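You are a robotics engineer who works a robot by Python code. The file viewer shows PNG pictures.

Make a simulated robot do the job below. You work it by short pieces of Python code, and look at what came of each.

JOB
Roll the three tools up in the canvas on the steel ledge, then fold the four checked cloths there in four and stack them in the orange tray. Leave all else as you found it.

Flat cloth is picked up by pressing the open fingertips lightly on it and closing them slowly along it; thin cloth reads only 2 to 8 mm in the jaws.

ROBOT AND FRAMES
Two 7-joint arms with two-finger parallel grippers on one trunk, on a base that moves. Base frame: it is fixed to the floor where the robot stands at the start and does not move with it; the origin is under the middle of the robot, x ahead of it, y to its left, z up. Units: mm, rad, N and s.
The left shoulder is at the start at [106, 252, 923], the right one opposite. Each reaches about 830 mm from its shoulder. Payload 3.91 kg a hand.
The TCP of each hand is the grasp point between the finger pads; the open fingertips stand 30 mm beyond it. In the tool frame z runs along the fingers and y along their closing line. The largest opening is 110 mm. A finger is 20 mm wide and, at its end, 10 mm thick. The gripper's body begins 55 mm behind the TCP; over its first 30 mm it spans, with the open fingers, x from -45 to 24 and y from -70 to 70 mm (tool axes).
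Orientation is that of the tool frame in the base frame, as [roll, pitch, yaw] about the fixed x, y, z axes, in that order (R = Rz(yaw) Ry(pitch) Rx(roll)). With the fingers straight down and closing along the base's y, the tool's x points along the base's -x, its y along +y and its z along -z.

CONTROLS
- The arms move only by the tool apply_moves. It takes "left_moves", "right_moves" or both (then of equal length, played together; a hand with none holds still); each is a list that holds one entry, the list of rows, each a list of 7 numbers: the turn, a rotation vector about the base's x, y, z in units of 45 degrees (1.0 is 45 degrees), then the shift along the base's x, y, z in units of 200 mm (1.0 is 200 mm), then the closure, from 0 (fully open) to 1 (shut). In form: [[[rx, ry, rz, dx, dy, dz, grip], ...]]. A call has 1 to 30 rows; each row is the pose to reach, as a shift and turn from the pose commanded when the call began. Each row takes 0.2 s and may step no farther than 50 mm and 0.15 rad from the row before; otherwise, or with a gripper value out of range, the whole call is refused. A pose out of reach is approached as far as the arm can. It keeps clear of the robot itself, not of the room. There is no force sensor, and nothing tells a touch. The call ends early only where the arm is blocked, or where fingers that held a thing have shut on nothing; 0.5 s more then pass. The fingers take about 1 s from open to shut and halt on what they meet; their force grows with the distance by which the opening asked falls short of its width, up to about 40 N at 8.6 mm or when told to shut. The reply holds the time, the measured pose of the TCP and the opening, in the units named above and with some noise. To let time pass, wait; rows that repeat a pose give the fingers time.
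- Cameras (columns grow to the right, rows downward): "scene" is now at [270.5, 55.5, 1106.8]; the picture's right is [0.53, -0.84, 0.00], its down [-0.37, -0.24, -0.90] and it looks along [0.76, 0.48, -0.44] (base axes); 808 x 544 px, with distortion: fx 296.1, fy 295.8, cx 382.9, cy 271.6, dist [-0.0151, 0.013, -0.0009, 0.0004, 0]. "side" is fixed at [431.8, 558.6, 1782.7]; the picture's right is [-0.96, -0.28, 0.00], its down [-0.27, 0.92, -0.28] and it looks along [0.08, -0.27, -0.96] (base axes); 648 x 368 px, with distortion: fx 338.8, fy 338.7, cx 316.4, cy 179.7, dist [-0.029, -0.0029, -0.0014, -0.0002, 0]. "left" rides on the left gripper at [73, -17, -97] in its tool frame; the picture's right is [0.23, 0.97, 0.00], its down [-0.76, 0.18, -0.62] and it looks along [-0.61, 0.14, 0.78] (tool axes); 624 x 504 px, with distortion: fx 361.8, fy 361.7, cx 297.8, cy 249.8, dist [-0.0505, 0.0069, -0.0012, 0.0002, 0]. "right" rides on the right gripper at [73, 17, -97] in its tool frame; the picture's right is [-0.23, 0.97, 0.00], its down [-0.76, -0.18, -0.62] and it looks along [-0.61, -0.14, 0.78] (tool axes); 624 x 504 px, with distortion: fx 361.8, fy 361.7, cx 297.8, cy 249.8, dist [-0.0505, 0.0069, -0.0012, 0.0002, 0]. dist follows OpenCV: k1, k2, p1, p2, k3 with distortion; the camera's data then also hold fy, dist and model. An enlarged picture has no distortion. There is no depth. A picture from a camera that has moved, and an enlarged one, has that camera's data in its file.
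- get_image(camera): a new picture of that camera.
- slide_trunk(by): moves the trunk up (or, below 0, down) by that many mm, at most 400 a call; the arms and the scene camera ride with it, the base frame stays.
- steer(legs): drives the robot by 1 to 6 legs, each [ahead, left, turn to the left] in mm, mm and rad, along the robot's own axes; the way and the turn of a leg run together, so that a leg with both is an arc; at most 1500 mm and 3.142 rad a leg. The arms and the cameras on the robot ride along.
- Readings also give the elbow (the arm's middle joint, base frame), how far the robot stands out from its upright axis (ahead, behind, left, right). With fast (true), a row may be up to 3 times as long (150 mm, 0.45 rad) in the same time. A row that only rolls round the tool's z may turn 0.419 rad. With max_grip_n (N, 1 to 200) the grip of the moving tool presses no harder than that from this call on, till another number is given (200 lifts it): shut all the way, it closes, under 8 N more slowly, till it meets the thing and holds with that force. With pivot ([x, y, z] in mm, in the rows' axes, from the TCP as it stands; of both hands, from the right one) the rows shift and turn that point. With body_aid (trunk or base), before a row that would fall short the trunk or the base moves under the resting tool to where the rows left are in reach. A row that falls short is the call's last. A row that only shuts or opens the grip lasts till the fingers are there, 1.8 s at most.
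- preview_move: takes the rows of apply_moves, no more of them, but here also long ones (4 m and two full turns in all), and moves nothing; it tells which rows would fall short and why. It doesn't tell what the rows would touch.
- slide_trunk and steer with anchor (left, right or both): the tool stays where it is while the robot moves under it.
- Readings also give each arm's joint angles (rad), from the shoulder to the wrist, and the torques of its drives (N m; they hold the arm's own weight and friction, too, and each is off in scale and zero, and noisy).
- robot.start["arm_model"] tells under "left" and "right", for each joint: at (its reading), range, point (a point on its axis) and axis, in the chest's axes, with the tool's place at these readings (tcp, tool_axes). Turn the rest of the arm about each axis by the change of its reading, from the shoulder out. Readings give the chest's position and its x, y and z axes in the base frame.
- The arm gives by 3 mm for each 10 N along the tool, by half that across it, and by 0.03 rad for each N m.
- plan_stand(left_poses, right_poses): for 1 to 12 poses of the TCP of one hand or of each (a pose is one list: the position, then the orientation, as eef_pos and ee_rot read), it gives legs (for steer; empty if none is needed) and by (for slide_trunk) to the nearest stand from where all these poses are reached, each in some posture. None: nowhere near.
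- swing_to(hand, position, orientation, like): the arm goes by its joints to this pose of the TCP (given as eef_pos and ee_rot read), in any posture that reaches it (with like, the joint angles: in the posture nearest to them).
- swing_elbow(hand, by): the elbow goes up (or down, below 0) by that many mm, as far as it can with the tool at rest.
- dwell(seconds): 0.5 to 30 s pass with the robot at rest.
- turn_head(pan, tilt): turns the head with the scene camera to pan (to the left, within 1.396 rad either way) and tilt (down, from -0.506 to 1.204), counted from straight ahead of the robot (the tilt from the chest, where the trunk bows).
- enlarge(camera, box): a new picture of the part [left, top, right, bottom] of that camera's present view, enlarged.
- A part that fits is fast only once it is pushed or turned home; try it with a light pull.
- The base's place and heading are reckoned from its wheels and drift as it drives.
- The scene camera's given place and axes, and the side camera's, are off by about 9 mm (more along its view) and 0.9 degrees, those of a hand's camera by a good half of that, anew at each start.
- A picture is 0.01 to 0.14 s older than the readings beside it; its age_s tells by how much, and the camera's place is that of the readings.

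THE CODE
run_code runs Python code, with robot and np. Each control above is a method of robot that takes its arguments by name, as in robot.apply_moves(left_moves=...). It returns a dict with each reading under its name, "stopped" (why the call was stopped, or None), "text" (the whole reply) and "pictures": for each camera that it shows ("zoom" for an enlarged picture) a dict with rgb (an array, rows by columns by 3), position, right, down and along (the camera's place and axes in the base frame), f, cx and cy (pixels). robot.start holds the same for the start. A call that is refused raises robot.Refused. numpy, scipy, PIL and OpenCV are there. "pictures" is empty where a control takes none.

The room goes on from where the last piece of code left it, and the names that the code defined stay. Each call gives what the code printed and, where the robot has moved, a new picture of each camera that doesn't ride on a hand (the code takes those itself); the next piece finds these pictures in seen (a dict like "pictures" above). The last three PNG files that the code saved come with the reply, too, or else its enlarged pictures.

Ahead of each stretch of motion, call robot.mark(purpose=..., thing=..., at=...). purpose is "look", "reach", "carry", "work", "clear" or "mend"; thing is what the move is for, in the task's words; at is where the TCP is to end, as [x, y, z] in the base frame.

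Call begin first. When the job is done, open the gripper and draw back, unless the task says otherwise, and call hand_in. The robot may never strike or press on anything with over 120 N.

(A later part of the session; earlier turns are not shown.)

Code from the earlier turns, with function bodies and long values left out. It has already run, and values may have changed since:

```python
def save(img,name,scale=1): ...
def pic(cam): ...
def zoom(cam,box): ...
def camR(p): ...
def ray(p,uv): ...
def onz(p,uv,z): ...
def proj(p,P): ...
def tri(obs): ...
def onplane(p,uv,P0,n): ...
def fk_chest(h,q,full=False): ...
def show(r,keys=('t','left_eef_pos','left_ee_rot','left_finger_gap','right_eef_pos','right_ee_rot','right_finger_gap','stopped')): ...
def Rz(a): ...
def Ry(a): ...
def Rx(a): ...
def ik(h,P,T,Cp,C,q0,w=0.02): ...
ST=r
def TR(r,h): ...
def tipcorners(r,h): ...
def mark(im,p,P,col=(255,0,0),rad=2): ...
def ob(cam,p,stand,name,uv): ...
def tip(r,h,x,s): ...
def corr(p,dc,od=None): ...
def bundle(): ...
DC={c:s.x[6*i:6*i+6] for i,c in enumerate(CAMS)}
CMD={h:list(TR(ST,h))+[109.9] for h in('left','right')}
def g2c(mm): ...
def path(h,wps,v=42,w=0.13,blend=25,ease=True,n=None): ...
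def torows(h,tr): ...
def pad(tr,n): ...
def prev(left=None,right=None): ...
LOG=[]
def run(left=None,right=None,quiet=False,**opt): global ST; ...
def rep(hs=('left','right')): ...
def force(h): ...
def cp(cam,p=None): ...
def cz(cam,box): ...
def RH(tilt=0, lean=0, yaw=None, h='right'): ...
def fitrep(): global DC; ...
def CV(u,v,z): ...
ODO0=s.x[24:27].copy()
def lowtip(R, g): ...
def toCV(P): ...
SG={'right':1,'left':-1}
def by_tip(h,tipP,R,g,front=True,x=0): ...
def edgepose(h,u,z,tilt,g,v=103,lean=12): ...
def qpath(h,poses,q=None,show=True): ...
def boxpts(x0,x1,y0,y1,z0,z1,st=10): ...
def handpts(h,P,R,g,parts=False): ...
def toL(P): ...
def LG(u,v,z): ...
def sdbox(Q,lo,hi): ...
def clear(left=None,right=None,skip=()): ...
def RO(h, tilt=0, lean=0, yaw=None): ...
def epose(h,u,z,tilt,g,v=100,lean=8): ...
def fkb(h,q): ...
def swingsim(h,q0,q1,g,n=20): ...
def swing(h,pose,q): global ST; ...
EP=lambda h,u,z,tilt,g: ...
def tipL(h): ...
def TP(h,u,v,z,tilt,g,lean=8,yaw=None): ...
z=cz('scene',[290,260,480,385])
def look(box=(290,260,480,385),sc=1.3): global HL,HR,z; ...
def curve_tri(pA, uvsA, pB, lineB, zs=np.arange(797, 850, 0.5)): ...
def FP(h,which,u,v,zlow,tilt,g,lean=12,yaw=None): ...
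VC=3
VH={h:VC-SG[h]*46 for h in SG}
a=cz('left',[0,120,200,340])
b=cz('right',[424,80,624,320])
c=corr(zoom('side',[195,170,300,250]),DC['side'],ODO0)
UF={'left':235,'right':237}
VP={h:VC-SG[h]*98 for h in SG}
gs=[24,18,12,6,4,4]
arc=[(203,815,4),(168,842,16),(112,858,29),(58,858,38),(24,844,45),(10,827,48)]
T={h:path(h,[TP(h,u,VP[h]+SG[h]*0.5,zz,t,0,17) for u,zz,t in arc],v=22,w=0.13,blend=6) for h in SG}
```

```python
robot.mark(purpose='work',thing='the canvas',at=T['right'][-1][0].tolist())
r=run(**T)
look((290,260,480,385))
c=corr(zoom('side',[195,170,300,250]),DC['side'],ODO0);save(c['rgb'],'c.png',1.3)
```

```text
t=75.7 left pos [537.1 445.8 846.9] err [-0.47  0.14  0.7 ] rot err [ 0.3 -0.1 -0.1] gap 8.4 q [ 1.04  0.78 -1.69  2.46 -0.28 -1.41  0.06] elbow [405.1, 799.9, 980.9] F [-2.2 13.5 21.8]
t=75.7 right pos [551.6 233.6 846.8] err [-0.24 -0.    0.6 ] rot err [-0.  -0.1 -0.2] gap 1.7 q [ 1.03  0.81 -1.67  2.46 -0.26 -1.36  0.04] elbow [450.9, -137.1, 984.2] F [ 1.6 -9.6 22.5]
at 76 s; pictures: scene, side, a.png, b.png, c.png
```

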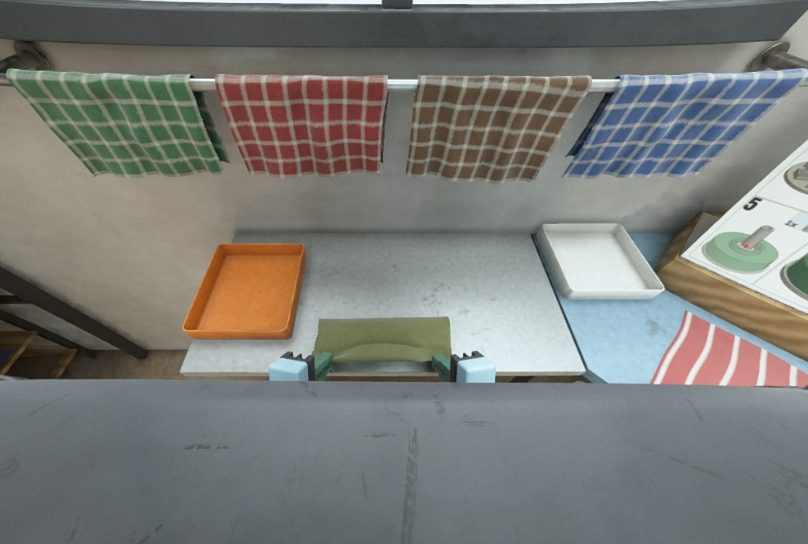

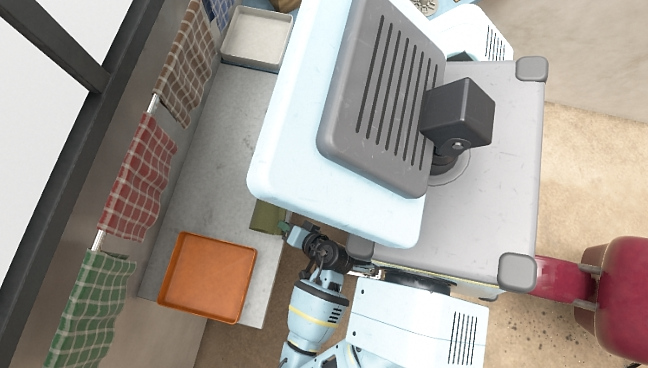

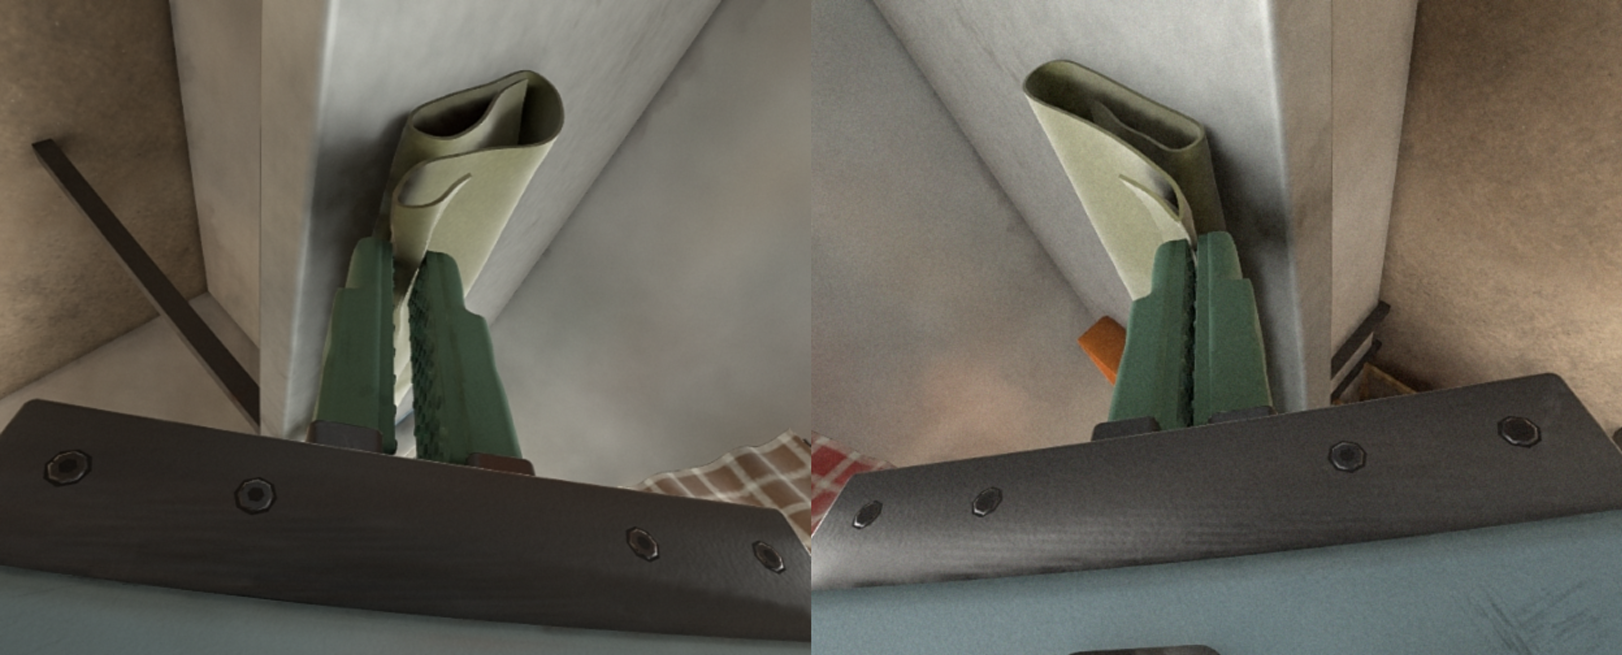

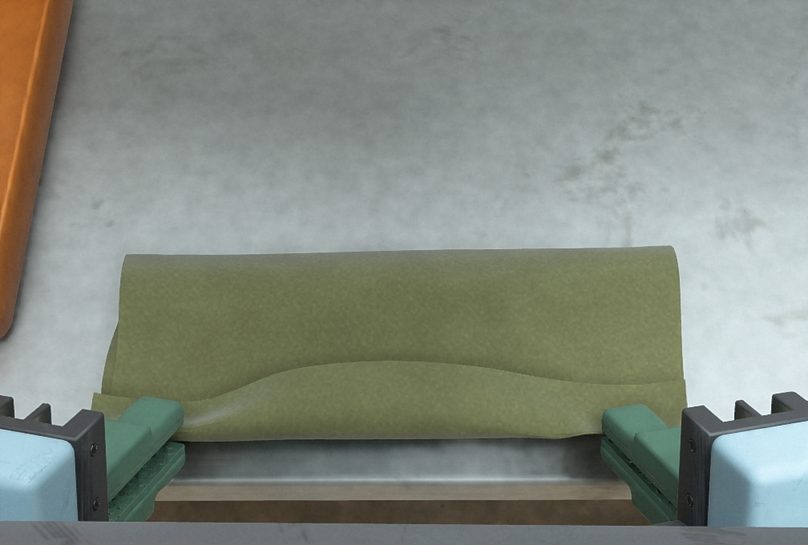

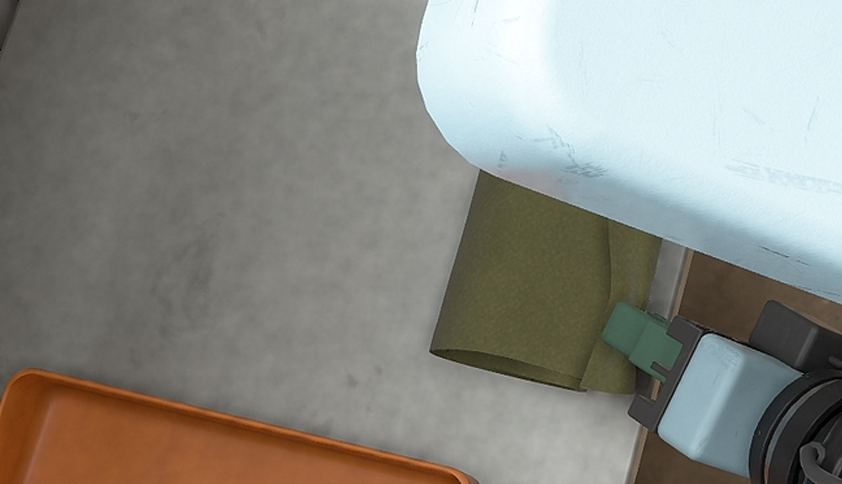

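```python
print('front',toL(onz(z,[(125,255),(400,250),(672,246)],822)))
T={h:[TP(h,u,VP[h]+SG[h]*0.5,zz,t,0,17) for u,zz,t in[(5,825,51),(-2,823,55),(-6,822,58)]] for h in SG}
clear(**T)
r=run(**T)
look((290,260,480,385))
print('front',toL(onz(z,[(125,255),(400,250),(672,246)],822)))
```

```text
front [[  97.53  127.15  822.  ]
 [  99.77   -2.4   822.  ]
 [ 101.5  -131.33  822.  ]]
clearance: {('right', 'fing', 'ledge'): (17.0, 1), ('left', 'fing', 'ledge'): (17.0, 1), 'hh': (153.2, 1)}
t=76.8 left pos [519.1 444.3 838.2] err [ 0.5  -0.09  1.  ] rot err [ 0.2  0.  -0.1] gap 8.4 q [ 0.96  0.77 -1.8   2.42 -0.62 -1.43  0.1 ] elbow [385.9, 796.0, 964.1] F [-4.7 14.7 22.2]
t=76.8 right pos [532.7 233.  837. ] err [-0.17  0.67 -0.2 ] rot err [-0.2  0.1  0. ] gap 1.7 q [ 0.92  0.8  -1.75  2.42 -0.61 -1.37  0.07] elbow [426.9, -136.0, 966.1] F [ -1.1 -11.7  22.6]
front [[  97.63  127.02  822.  ]
 [  99.88   -2.39  822.  ]
 [ 101.63 -131.19  822.  ]]
at 77 s; pictures: scene, side, a.png, b.png
```

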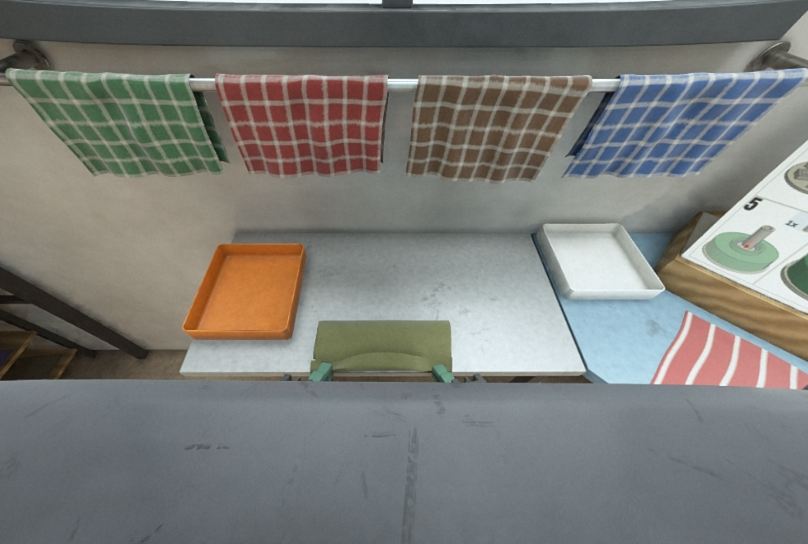

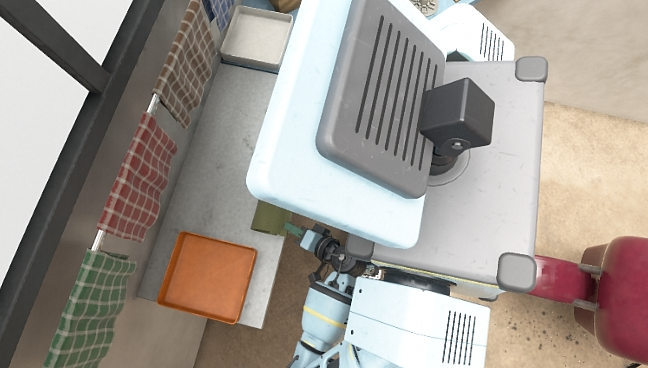

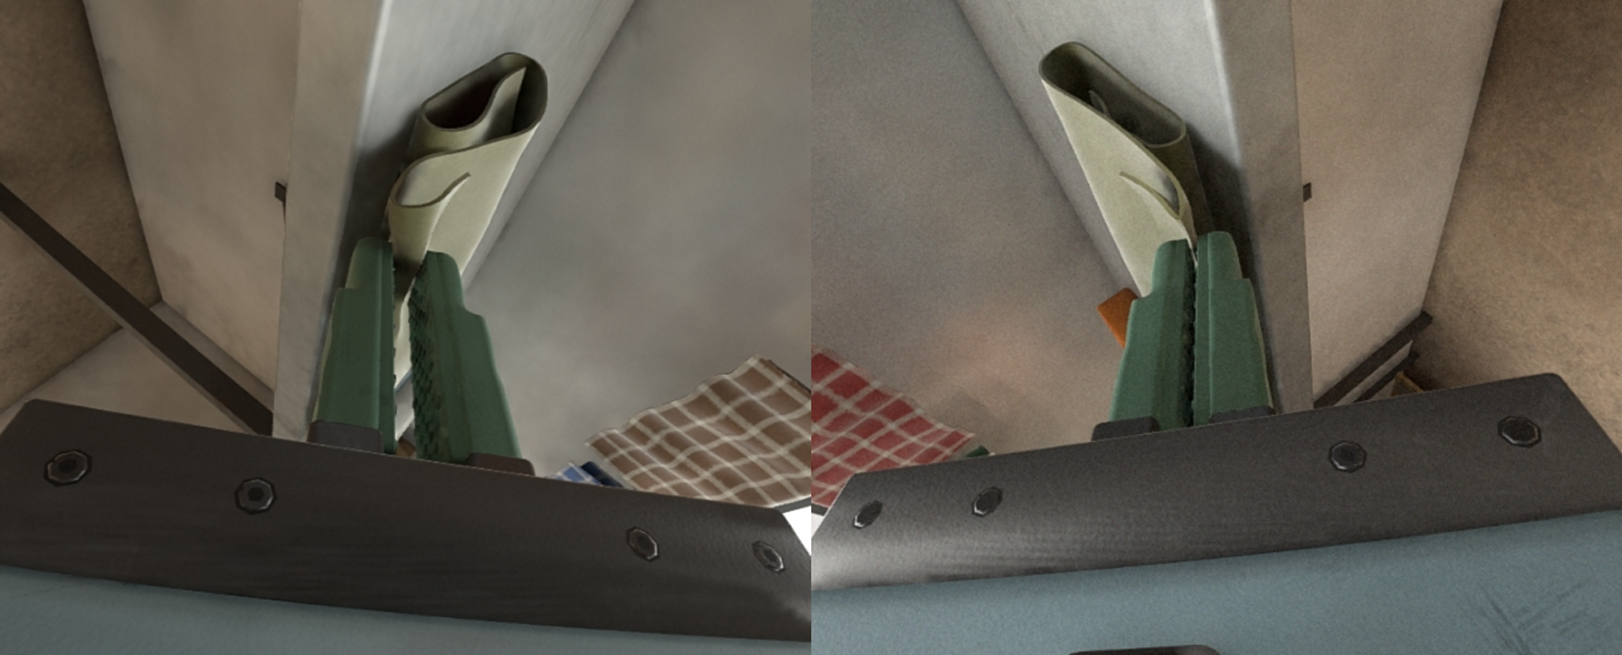

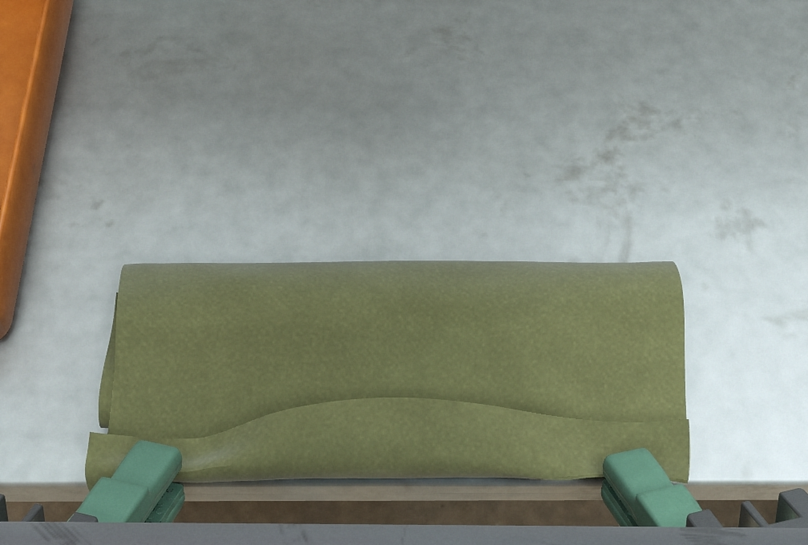

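```python
T={}
for h in SG:
    v=VP[h]+SG[h]*0.5
    T[h]=[TP(h,-6,v,822,58,18,17),TP(h,-10,v,821,58,26,17),TP(h,-22,v,820,57,28,17),TP(h,-36,v,828,53,34,17)]
    sv=list(CMD[h]);CMD[h]=list(T[h][-1])
    T[h]+=path(h,[TP(h,-30,VC-SG[h]*80,872,38,60,15),TP(h,30,VC-SG[h]*55,880,16,88,12),TP(h,52,VC-SG[h]*46,868,6,92,12)],v=34,w=0.14,blend=12,ease=False)
    CMD[h]=sv
print(len(T['left']));clear(**T);prev(**T)
robot.mark(purpose='reach',thing='the canvas roll',at=T['right'][-1][0].tolist())
r=run(**T)
look((290,260,480,385))
c=corr(zoom('side',[195,170,300,250]),DC['side'],ODO0);save(c['rgb'],'c.png',1.3)
```

```text
10
clearance: {('right', 'fing', 'ledge'): (15.4, 0), ('left', 'fing', 'ledge'): (15.4, 0), 'hh': (32.4, 9)}
PREVIEW left hand would fall short: row 5, 6, 7, 8, 9, 10 (row 5: joint 4 at its end (1 is at the shoulder); short by 25.0 mm and 0.122 rad; another posture of the arm reaches the last pose; with body_aid the robot looks for a place from which the rows are in reach)
right hand would fall short: row 5, 6, 7, 8, 9, 10 (row 5: joint 4 at its end (1 is at the shoulder); short by 27.0 mm and 0.122 rad; another posture of the arm reaches the last pose; with body_aid the robot looks for a place from which the rows are in reach)
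t=83.0 left pos [491.1 441.7 847.7] err [-110.21   45.9   -49.48] rot err [ -1.  -46.2  -2.3] gap 47.3 q [ 0.92  0.76 -1.78  2.51 -0.54 -1.51  0.06] elbow [379.9, 793.0, 958.1] F [-2.4 13.7 20. ]
t=83.0 right pos [505.  231.2 846.3] err [-103.33  -60.36  -50.88] rot err [  7.4 -46.2   2.5] gap 47.6 q [ 0.9   0.8  -1.76  2.51 -0.55 -1.45  0.04] elbow [423.1, -136.1, 963.9] F [ -0.1 -11.   22.7]
at 84 s; pictures: scene, side, a.png, b.png, c.png
```

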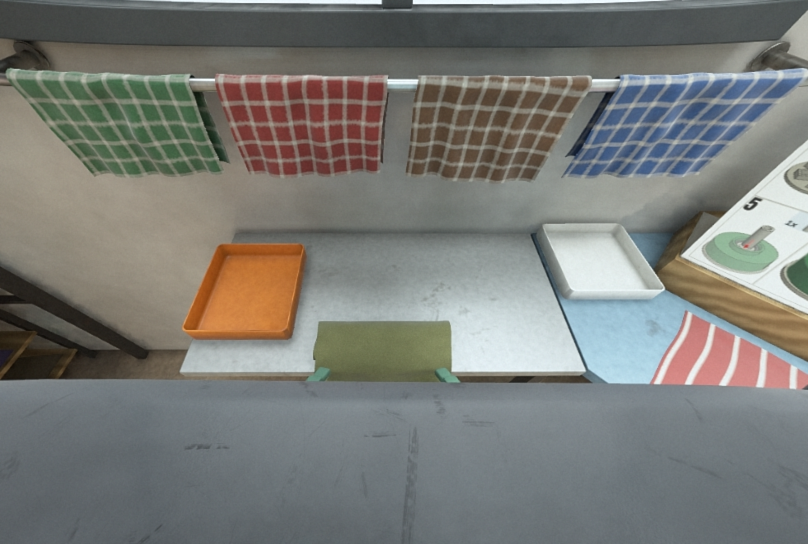

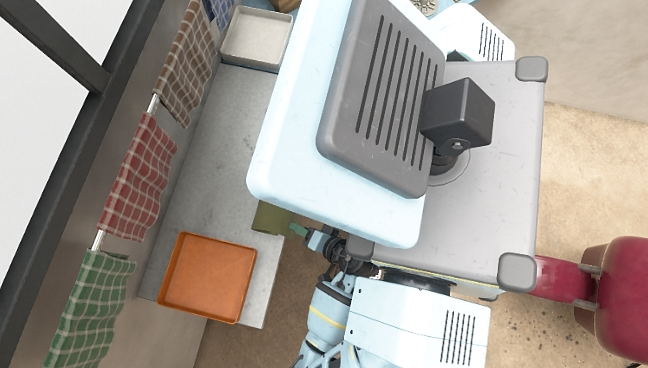

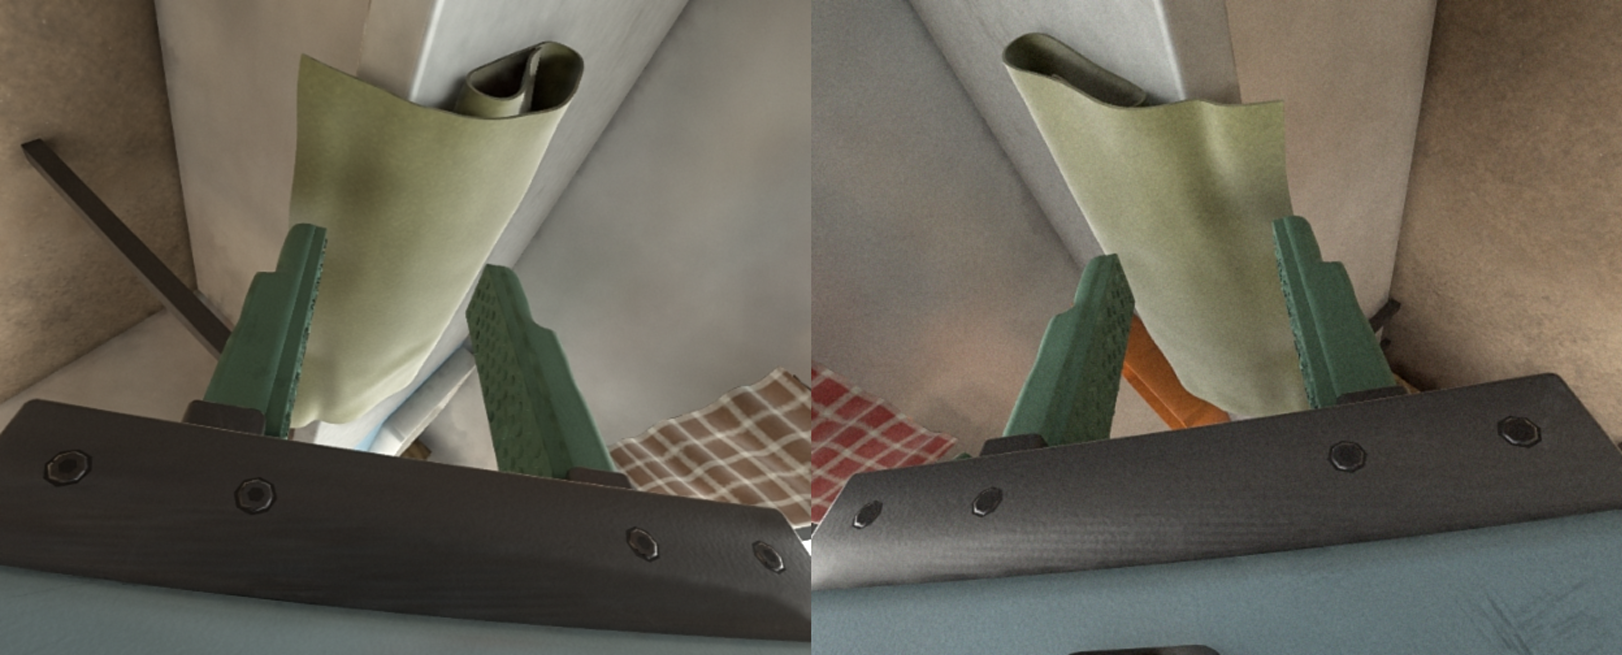

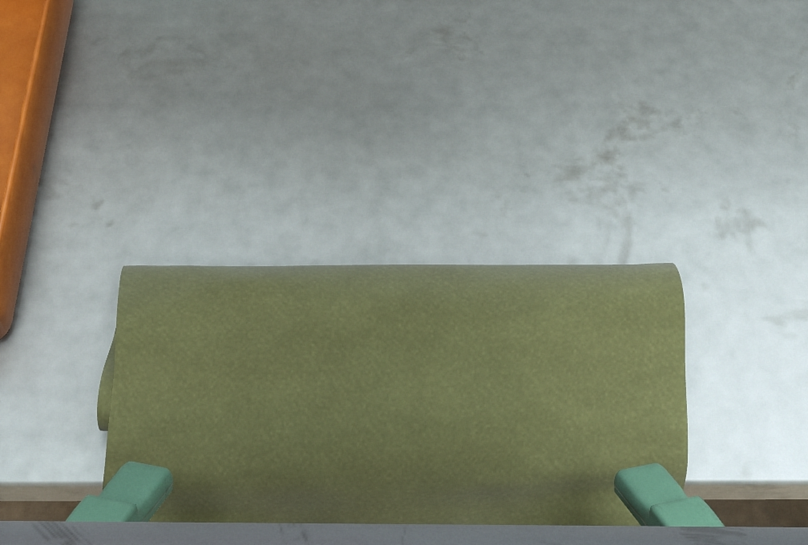

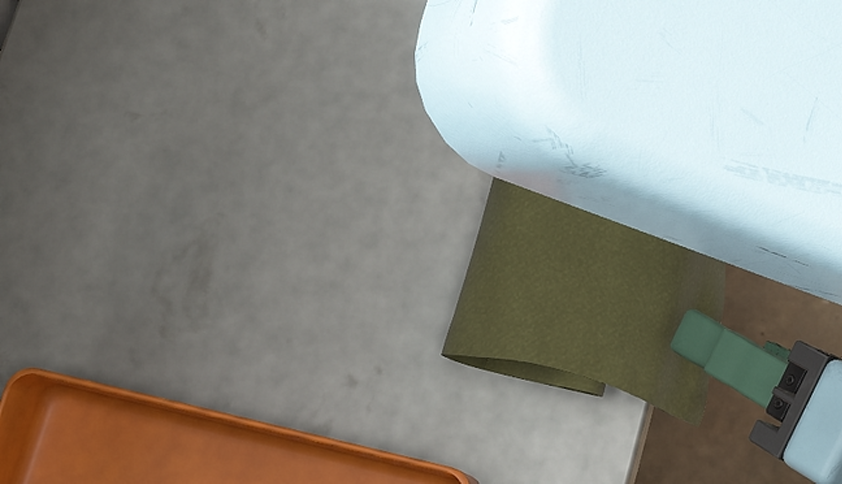

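```python
def sync(h):
    CMD[h][0],CMD[h][1]=TR(ST,h)
def go(left=None,right=None,check=True,skip=(),**opt):
    if check: clear(left,right,skip)
    r=prev(left,right)
    if 'every row is in reach' not in r['text']:
        print('NOT RUN');return None
    r=run(left,right,**opt)
    for h,tr in(('left',left),('right',right)):
        if tr and np.linalg.norm(TR(r,h)[0]-CMD[h][0])>9: print('RESYNC',h,r['text'][:300]);sync(h)
    return r
for h in SG: sync(h);CMD[h][2]=47.5
print(LOG[-1]['text'][:400]);print({h:tipL(h) for h in SG})
print('front',toL(onz(z,[(123,266),(400,265),(673,263)],822)),'rear L',toL(onz(z,[(100,430)],812)))
T={h:path(h,[TP(h,15,VC-SG[h]*88,868,50,60,16),TP(h,52,VC-SG[h]*62,882,24,86,13),TP(h,56,VC-SG[h]*47,858,6,92,12)],v=34,w=0.14,blend=12) for h in SG}
r=go(**T)
look((290,260,480,385))
```

```text
t: 83.0
left_eef_pos: [491.1, 441.7, 847.7]
left_ee_rot: [2.213, 0.176, 1.407]
left_finger_gap: 47.3
left_joint angles: [0.922, 0.759, -1.785, 2.51, -0.536, -1.513, 0.058]
left_joint torques: [5.31, 2.96, 2.32, 4.58, -0.72, 0.08, 0.18]
left_elbow: [379.9, 793.0, 958.1]
left hand out of reach, approached as far as the arm can: row 5 (row 5: joint 4 at its end (1 is at the shoulder); short by 25.0 m
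{'right': array([-35.42, -93.83, 828.85]), 'left': array([-35.28,  99.87, 830.01])}
front [[  91.74  127.33  822.  ]
 [  91.87   -2.35  822.  ]
 [  92.53 -130.55  822.  ]] rear L [[ 17.12 129.84 812.  ]]
clearance: {'hh': (34.4, 8)}
PREVIEW left hand would fall short: row 1, 2, 3, 4, 5 (row 1: joint 4 at its end (1 is at the shoulder); short by 10.0 mm and 0.0 rad; another posture of the arm reaches the last pose; with body_aid the robot looks for a place from which the rows are in reach)
right hand would fall short: row 1, 2, 3, 4, 5 (row 1: joint 4 at its end (1 is at the shoulder); short by 10.0 mm and 0.0 rad; another posture of the arm reaches the last pose; with body_aid the robot looks for a place from which the rows are in reach)
NOT RUN
at 84 s; pictures: scene, side, a.png, b.png
```

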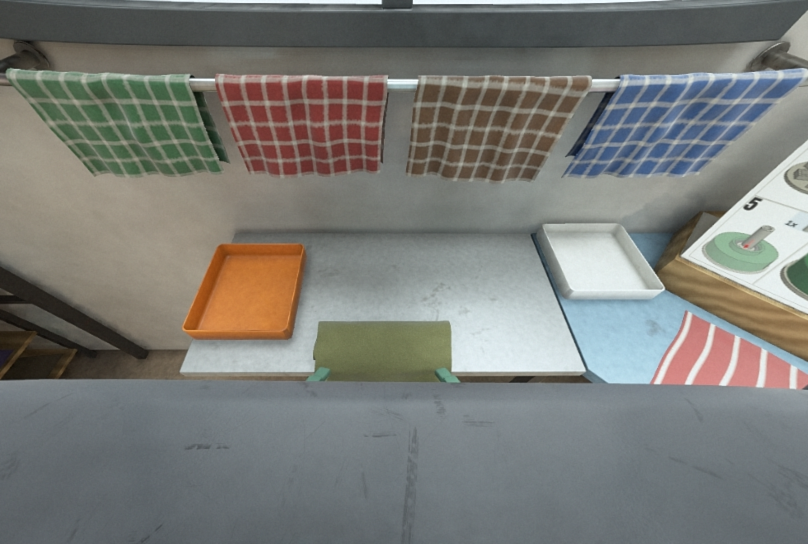

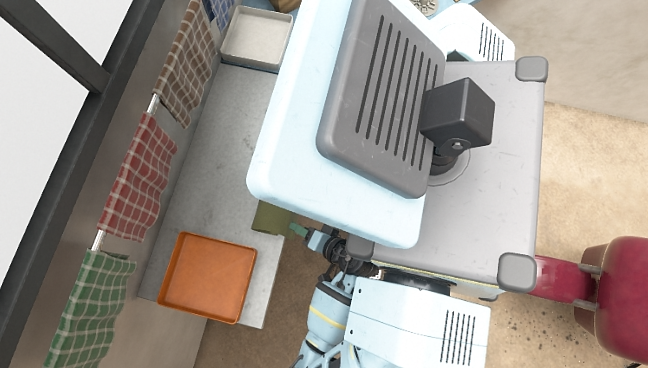

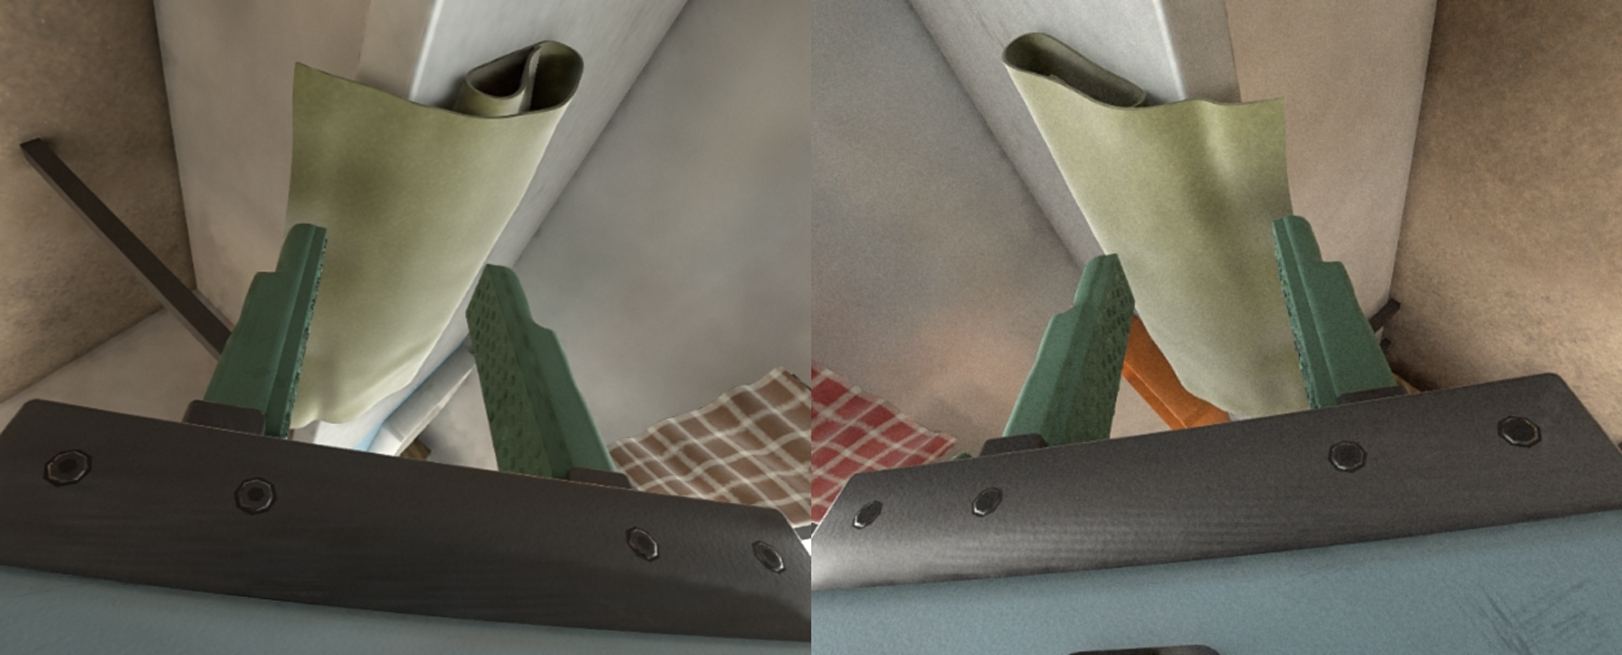

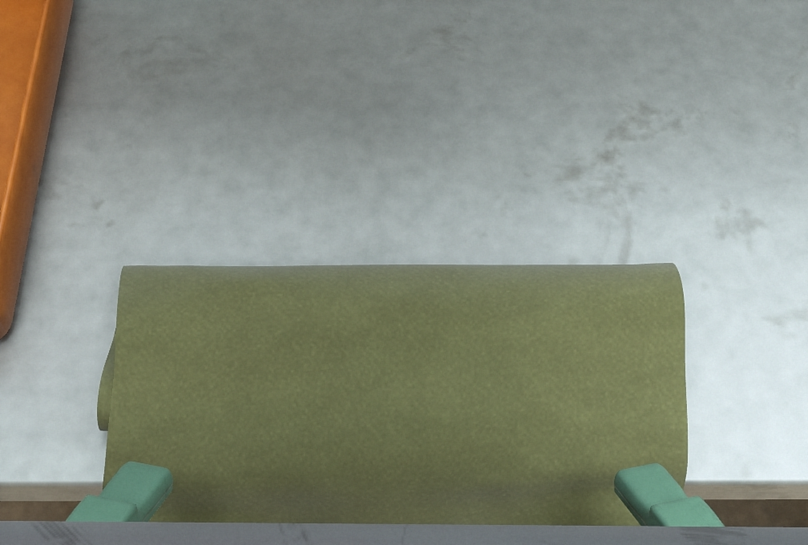

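```python
print(robot.preview_move(left_moves=[[[0,0,0,0,0,0,g2c(47.5)]]],right_moves=[[[0,0,0,0,0,0,g2c(47.5)]]])['text'])
print(LOG[-1]['text'][300:1500])
def wdist(h,tr):
    C=np.array(ST['chest axes']).T;S=C@np.array([20,-SG[h]*252,0])+ST['chest position']
    return np.array([np.linalg.norm(P-190*R[:,2]-S) for P,R,g in tr]).round(0)
print(wdist('right',[CMD['right']]),wdist('right',T['right']))
T={h:path(h,[TP(h,12,VC-SG[h]*90,862,60,56,16),TP(h,62,VC-SG[h]*68,876,40,76,13),TP(h,66,VC-SG[h]*52,868,18,90,12),TP(h,56,VC-SG[h]*47,850,6,92,12)],v=34,w=0.14,blend=12) for h in SG}
print(wdist('right',T['right']));prev(**T)
print(np.array([toL(P+R@np.array([0,46 if 0 else g/2+10,30]))[0] for P,R,g in T['right']]).round(0))
```

```text
every row is in reach
ched as far as the arm can: row 5 (row 5: joint 4 at its end (1 is at the shoulder); short by 25.0 mm and 0.122 rad)
right_eef_pos: [505.0, 231.2, 846.3]
right_ee_rot: [-2.203, 0.176, -1.267]
right_finger_gap: 47.6
right_joint angles: [0.904, 0.801, -1.763, 2.51, -0.546, -1.445, 0.04]
right_joint torques: [7.27, 1.67, 2.23, 5.75, -0.94, 0.16, 0.16]
right_elbow: [423.1, -136.1, 963.9]
right hand out of reach, approached as far as the arm can: row 5 (row 5: joint 4 at its end (1 is at the shoulder); short by 27.0 mm and 0.122 rad)
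left joints allow a turn about the tool's z of: [3.84, -3.665]
right joints allow a turn about the tool's z of: [3.84, -3.665]
trunk travel left (down, up): [-443.0, 71.0]
robot x, y, heading: [228.8, 322.2, 0.051]
stands out: [320.0, 280.0, 530.0, 540.0]
chest position: [256.5, 325.4, 1192.2]
chest axes: [[0.9284, 0.0509, -0.368], [-0.0548, 0.9985, 0.0001], [0.3675, 0.0201, 0.9298]]
head pan, tilt: [0.002, 0.918]
[257.] [252. 248. 250. 261. 281. 307. 335. 359. 371.]
[258. 263. 262. 271. 288. 304. 325. 347. 364. 373.]
PREVIEW every row is in reach
[[-40. -92. 811.]
 [-11. -87. 826.]
 [  4. -80. 833.]
 [ 16. -72. 839.]
 [ 24. -64. 845.]
 [ 20. -58. 846.]
 [ 16. -53. 849.]
 [ 10. -48. 849.]
 [  4. -45. 846.]
 [  0. -44. 844.]]
at 84 s; pictures: scene, side
```

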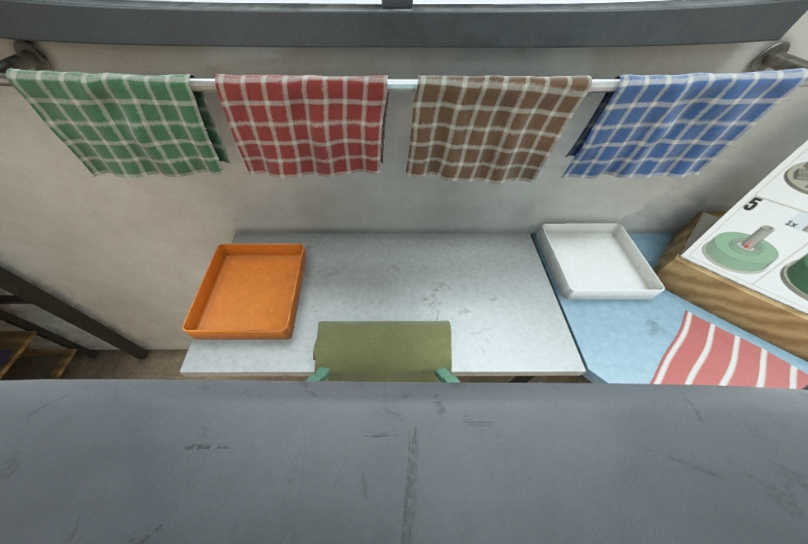

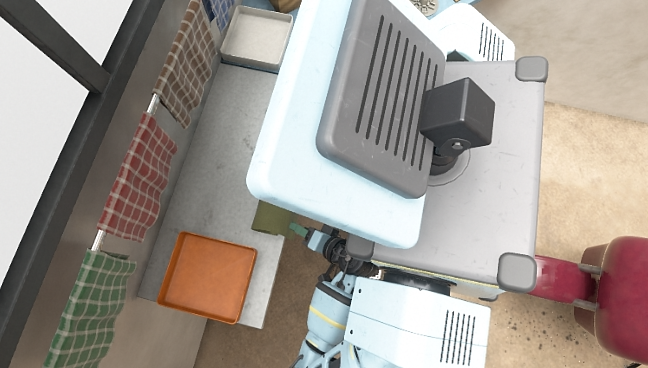

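```python
robot.mark(purpose='reach',thing='the canvas roll',at=T['right'][-1][0].tolist())
r=go(**T)
look((290,260,480,385))
```

```text
clearance: {'hh': (34.4, 9)}
PREVIEW every row is in reach
t=86.5 left pos [605.1 395.9 880. ] err [-0.14 -1.16  0.82] rot err [-0.2  0.2 -0. ] gap 90.5 q [ 1.26  0.49 -1.22  2.09  0.97 -1.61 -0.16] elbow [497.1, 724.1, 998.9] F [ 5.8  6.6 25.2]
t=86.5 right pos [612.4 291.4 880.1] err [0.01 0.57 0.92] rot err [-0.   0.5  0.1] gap 90.8 q [ 1.26  0.5  -1.22  2.09  0.98 -1.61 -0.19] elbow [540.0, -45.1, 1000.1] F [ 5.8 -5.  30.1]
at 86 s; pictures: scene, side, a.png, b.png
```

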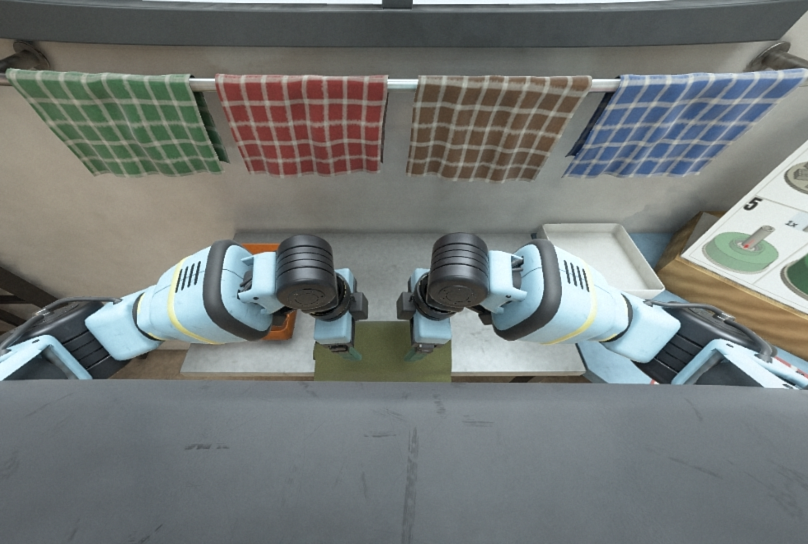

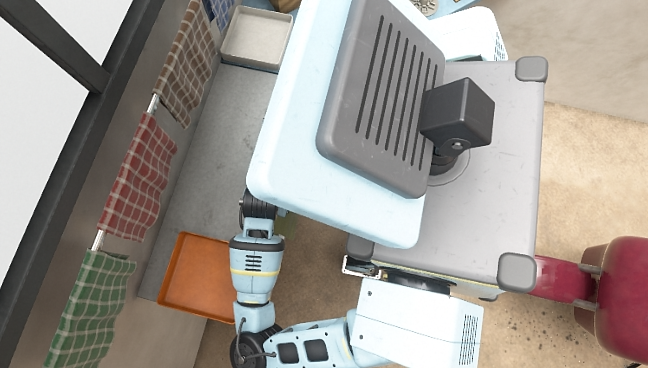

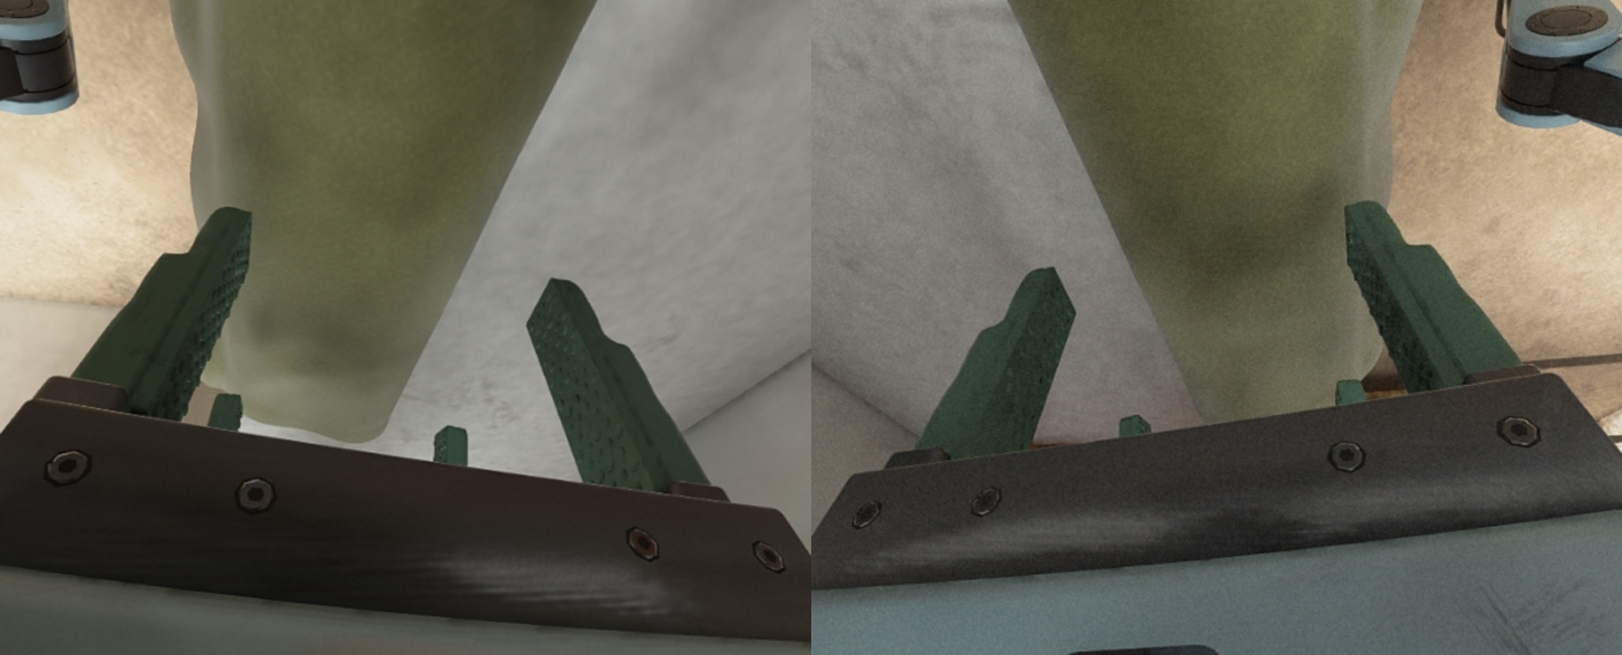

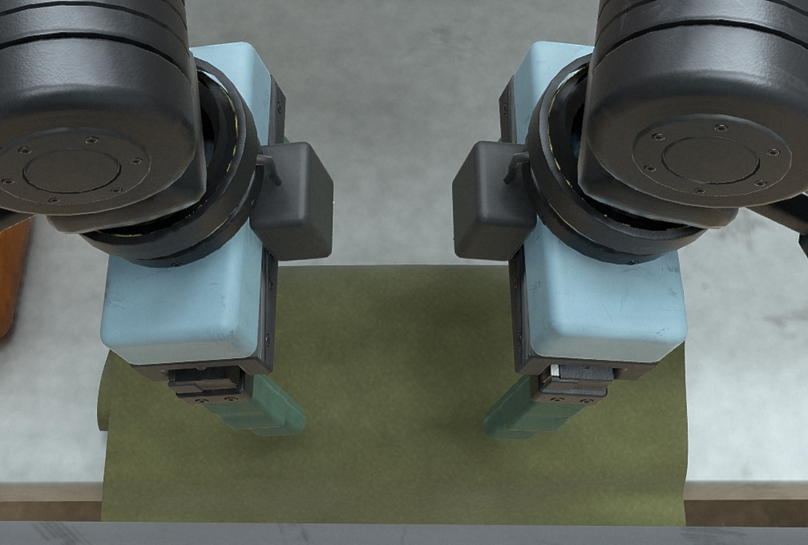

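```python
seq=[(99,30,2,92),(99,12,-3,92),(98,2.5,-5,92),(91,2.5,-5,85),(83,5,-4,76),(76,7,-3,68),(72,5,-1,61),(71,4,0,55),(71,4,0,52)]
T={h:[FP(h,'front',u,VH[h],zz,t,g) for u,zz,t,g in seq] for h in SG}
robot.mark(purpose='work',thing='the canvas roll',at=T['right'][-1][0].tolist())
r=go(**T)
if r: r=run(**{h:[(CMD[h][0],CMD[h][1],0.)] for h in SG},max_grip_n=25)
look((290,260,480,385))
```

```text
clearance: {('right', 'fing', 'ledge'): (3.8, 2), ('left', 'fing', 'ledge'): (2.0, 2), 'hh': (32.5, 0)}
PREVIEW every row is in reach
t=88.5 left pos [596.6 394.7 833.5] err [-0.79 -0.83  1.58] rot err [-0.5  0.2 -0.1] gap 51.6 q [ 1.19  0.49 -1.25  1.99  0.99 -1.54 -0.22] elbow [484.0, 721.0, 981.0] F [ 9.4  4.4 19.7]
t=88.5 right pos [604.1 291.6 833.8] err [-0.3   0.3   0.08] rot err [-0.   0.2 -0.3] gap 51.9 q [ 1.2   0.49 -1.25  1.99  0.99 -1.55 -0.24] elbow [526.1, -43.0, 982.0] F [10.2 -1.5 26.1]
t=90.1 left pos [597.5 394.8 835.3] err [ 0.11 -0.73  3.38] rot err [-0.6 -0.4  0.1] gap 32.2 q [ 1.19  0.49 -1.25  1.99  0.98 -1.54 -0.22] elbow [484.1, 721.0, 981.9] F [ 2.8  7.3 19.2]
t=90.1 right pos [605.2 292.5 840. ] err [0.8  1.2  6.28] rot err [ 0.5 -0.4  0. ] gap 32.8 q [ 1.2   0.49 -1.24  2.    1.   -1.55 -0.25] elbow [527.0, -44.0, 984.2] F [ 7.2 -3.8 13.6]
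at 91 s; pictures: scene, side, a.png, b.png
```

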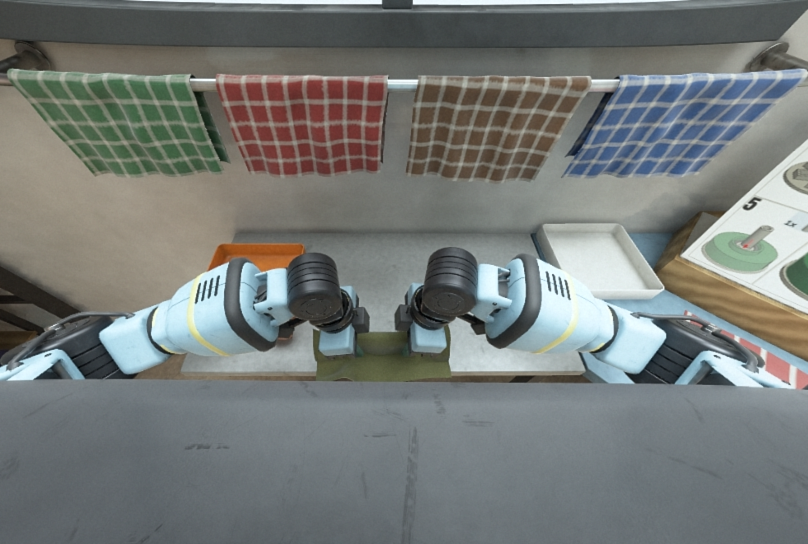

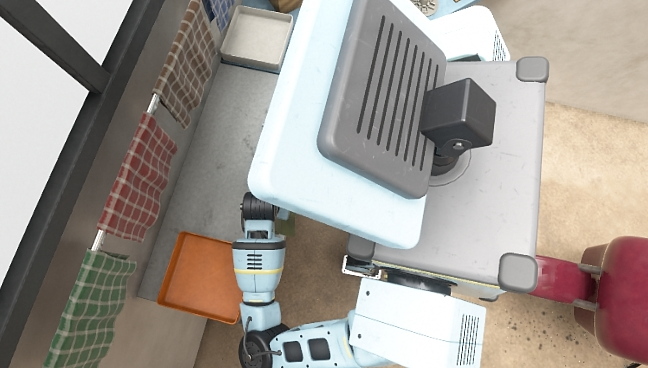

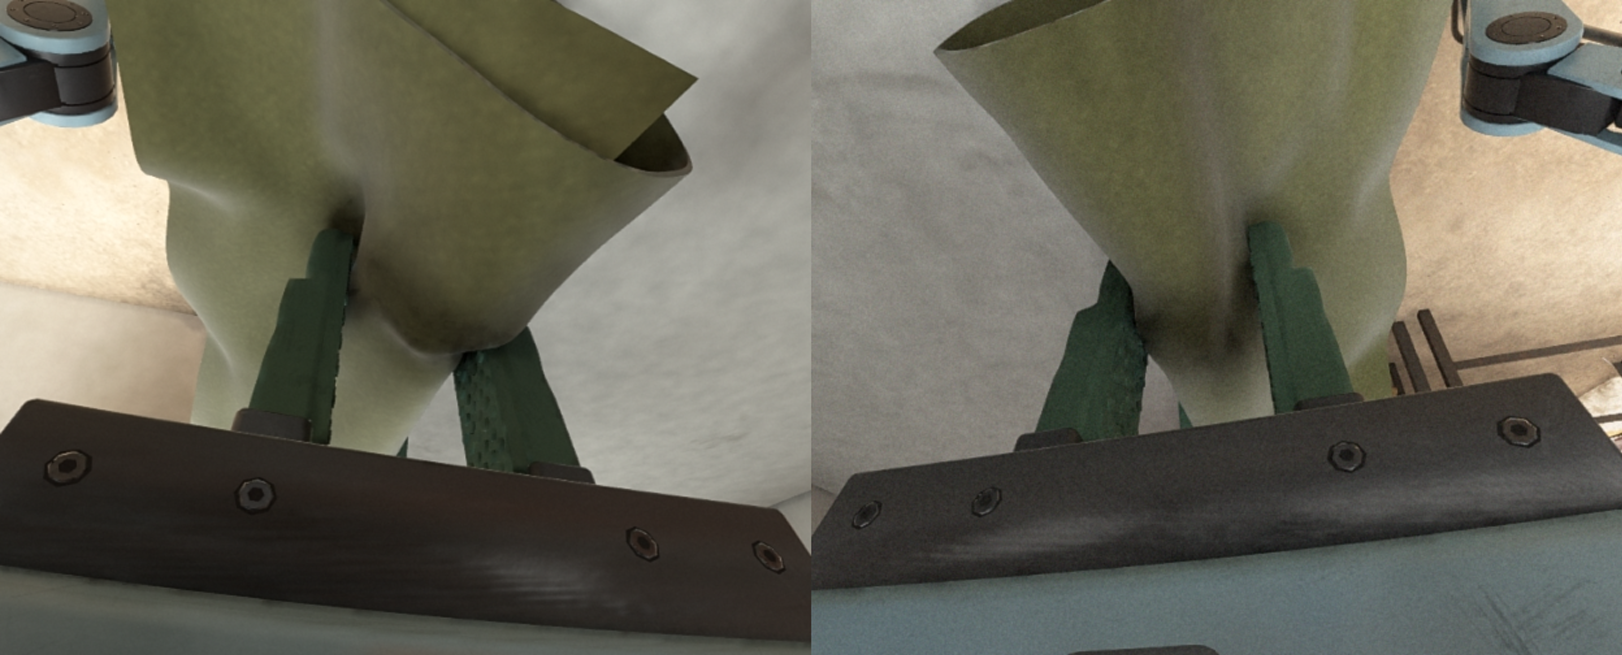

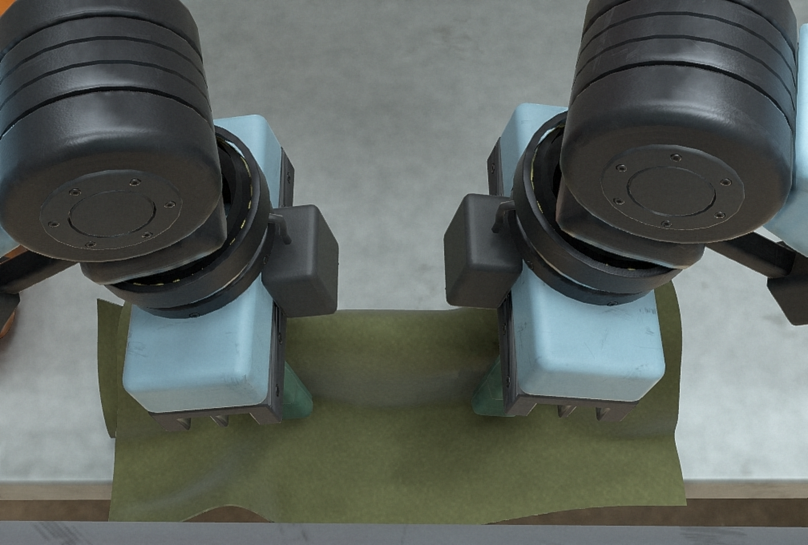

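```python
print({h:tipL(h) for h in SG})
dz={h:tipL(h)[2] for h in SG}
def RP(u,vc,dzz,t): return {h:TP(h,u,vc-SG[h]*46,dz[h]+dzz,t,0,12) for h in SG}
W=[RP(47,3,32,2),RP(85,-35,72,12),RP(170,-160,74,24),RP(180,-170,68,26)]
T={h:path(h,[w[h] for w in W],v=30,w=0.12,blend=15) for h in SG}
robot.mark(purpose='carry',thing='the canvas roll',at=T['right'][-1][0].tolist())
r=go(**T)
look((380,200,580,340))
c=corr(zoom('side',[195,50,300,150]),DC['side'],ODO0);save(c['rgb'],'c.png',1.3)
```

```text
{'right': array([ 45.  , -43.  , 804.38]), 'left': array([ 45.  ,  49.  , 802.58])}
clearance: {('left', 'fing', 'ledge'): (19.6, 0), 'hh': (32.5, 0)}
PREVIEW every row is in reach
t=93.9 left pos [731.6 230.  897.1] err [ 0.73 -1.13  0.15] rot err [-0.2  0.  -0.4] gap 24.4 q [ 1.44 -0.02 -1.35  1.49  0.64 -1.44 -0.21] elbow [557.1, 558.0, 1029.0] F [12.2 -2.5 24.9]
t=93.9 right pos [738.9 127.1 898.8] err [1.02 0.21 0.05] rot err [ 0.2 -0.1  0. ] gap 24.1 q [ 1.25  0.94 -1.09  2.03  0.92 -1.21 -0.62] elbow [478.1, -168.1, 1054.0] F [ 0.2 -7.  27.3]
at 94 s; pictures: scene, side, a.png, b.png, c.png
```

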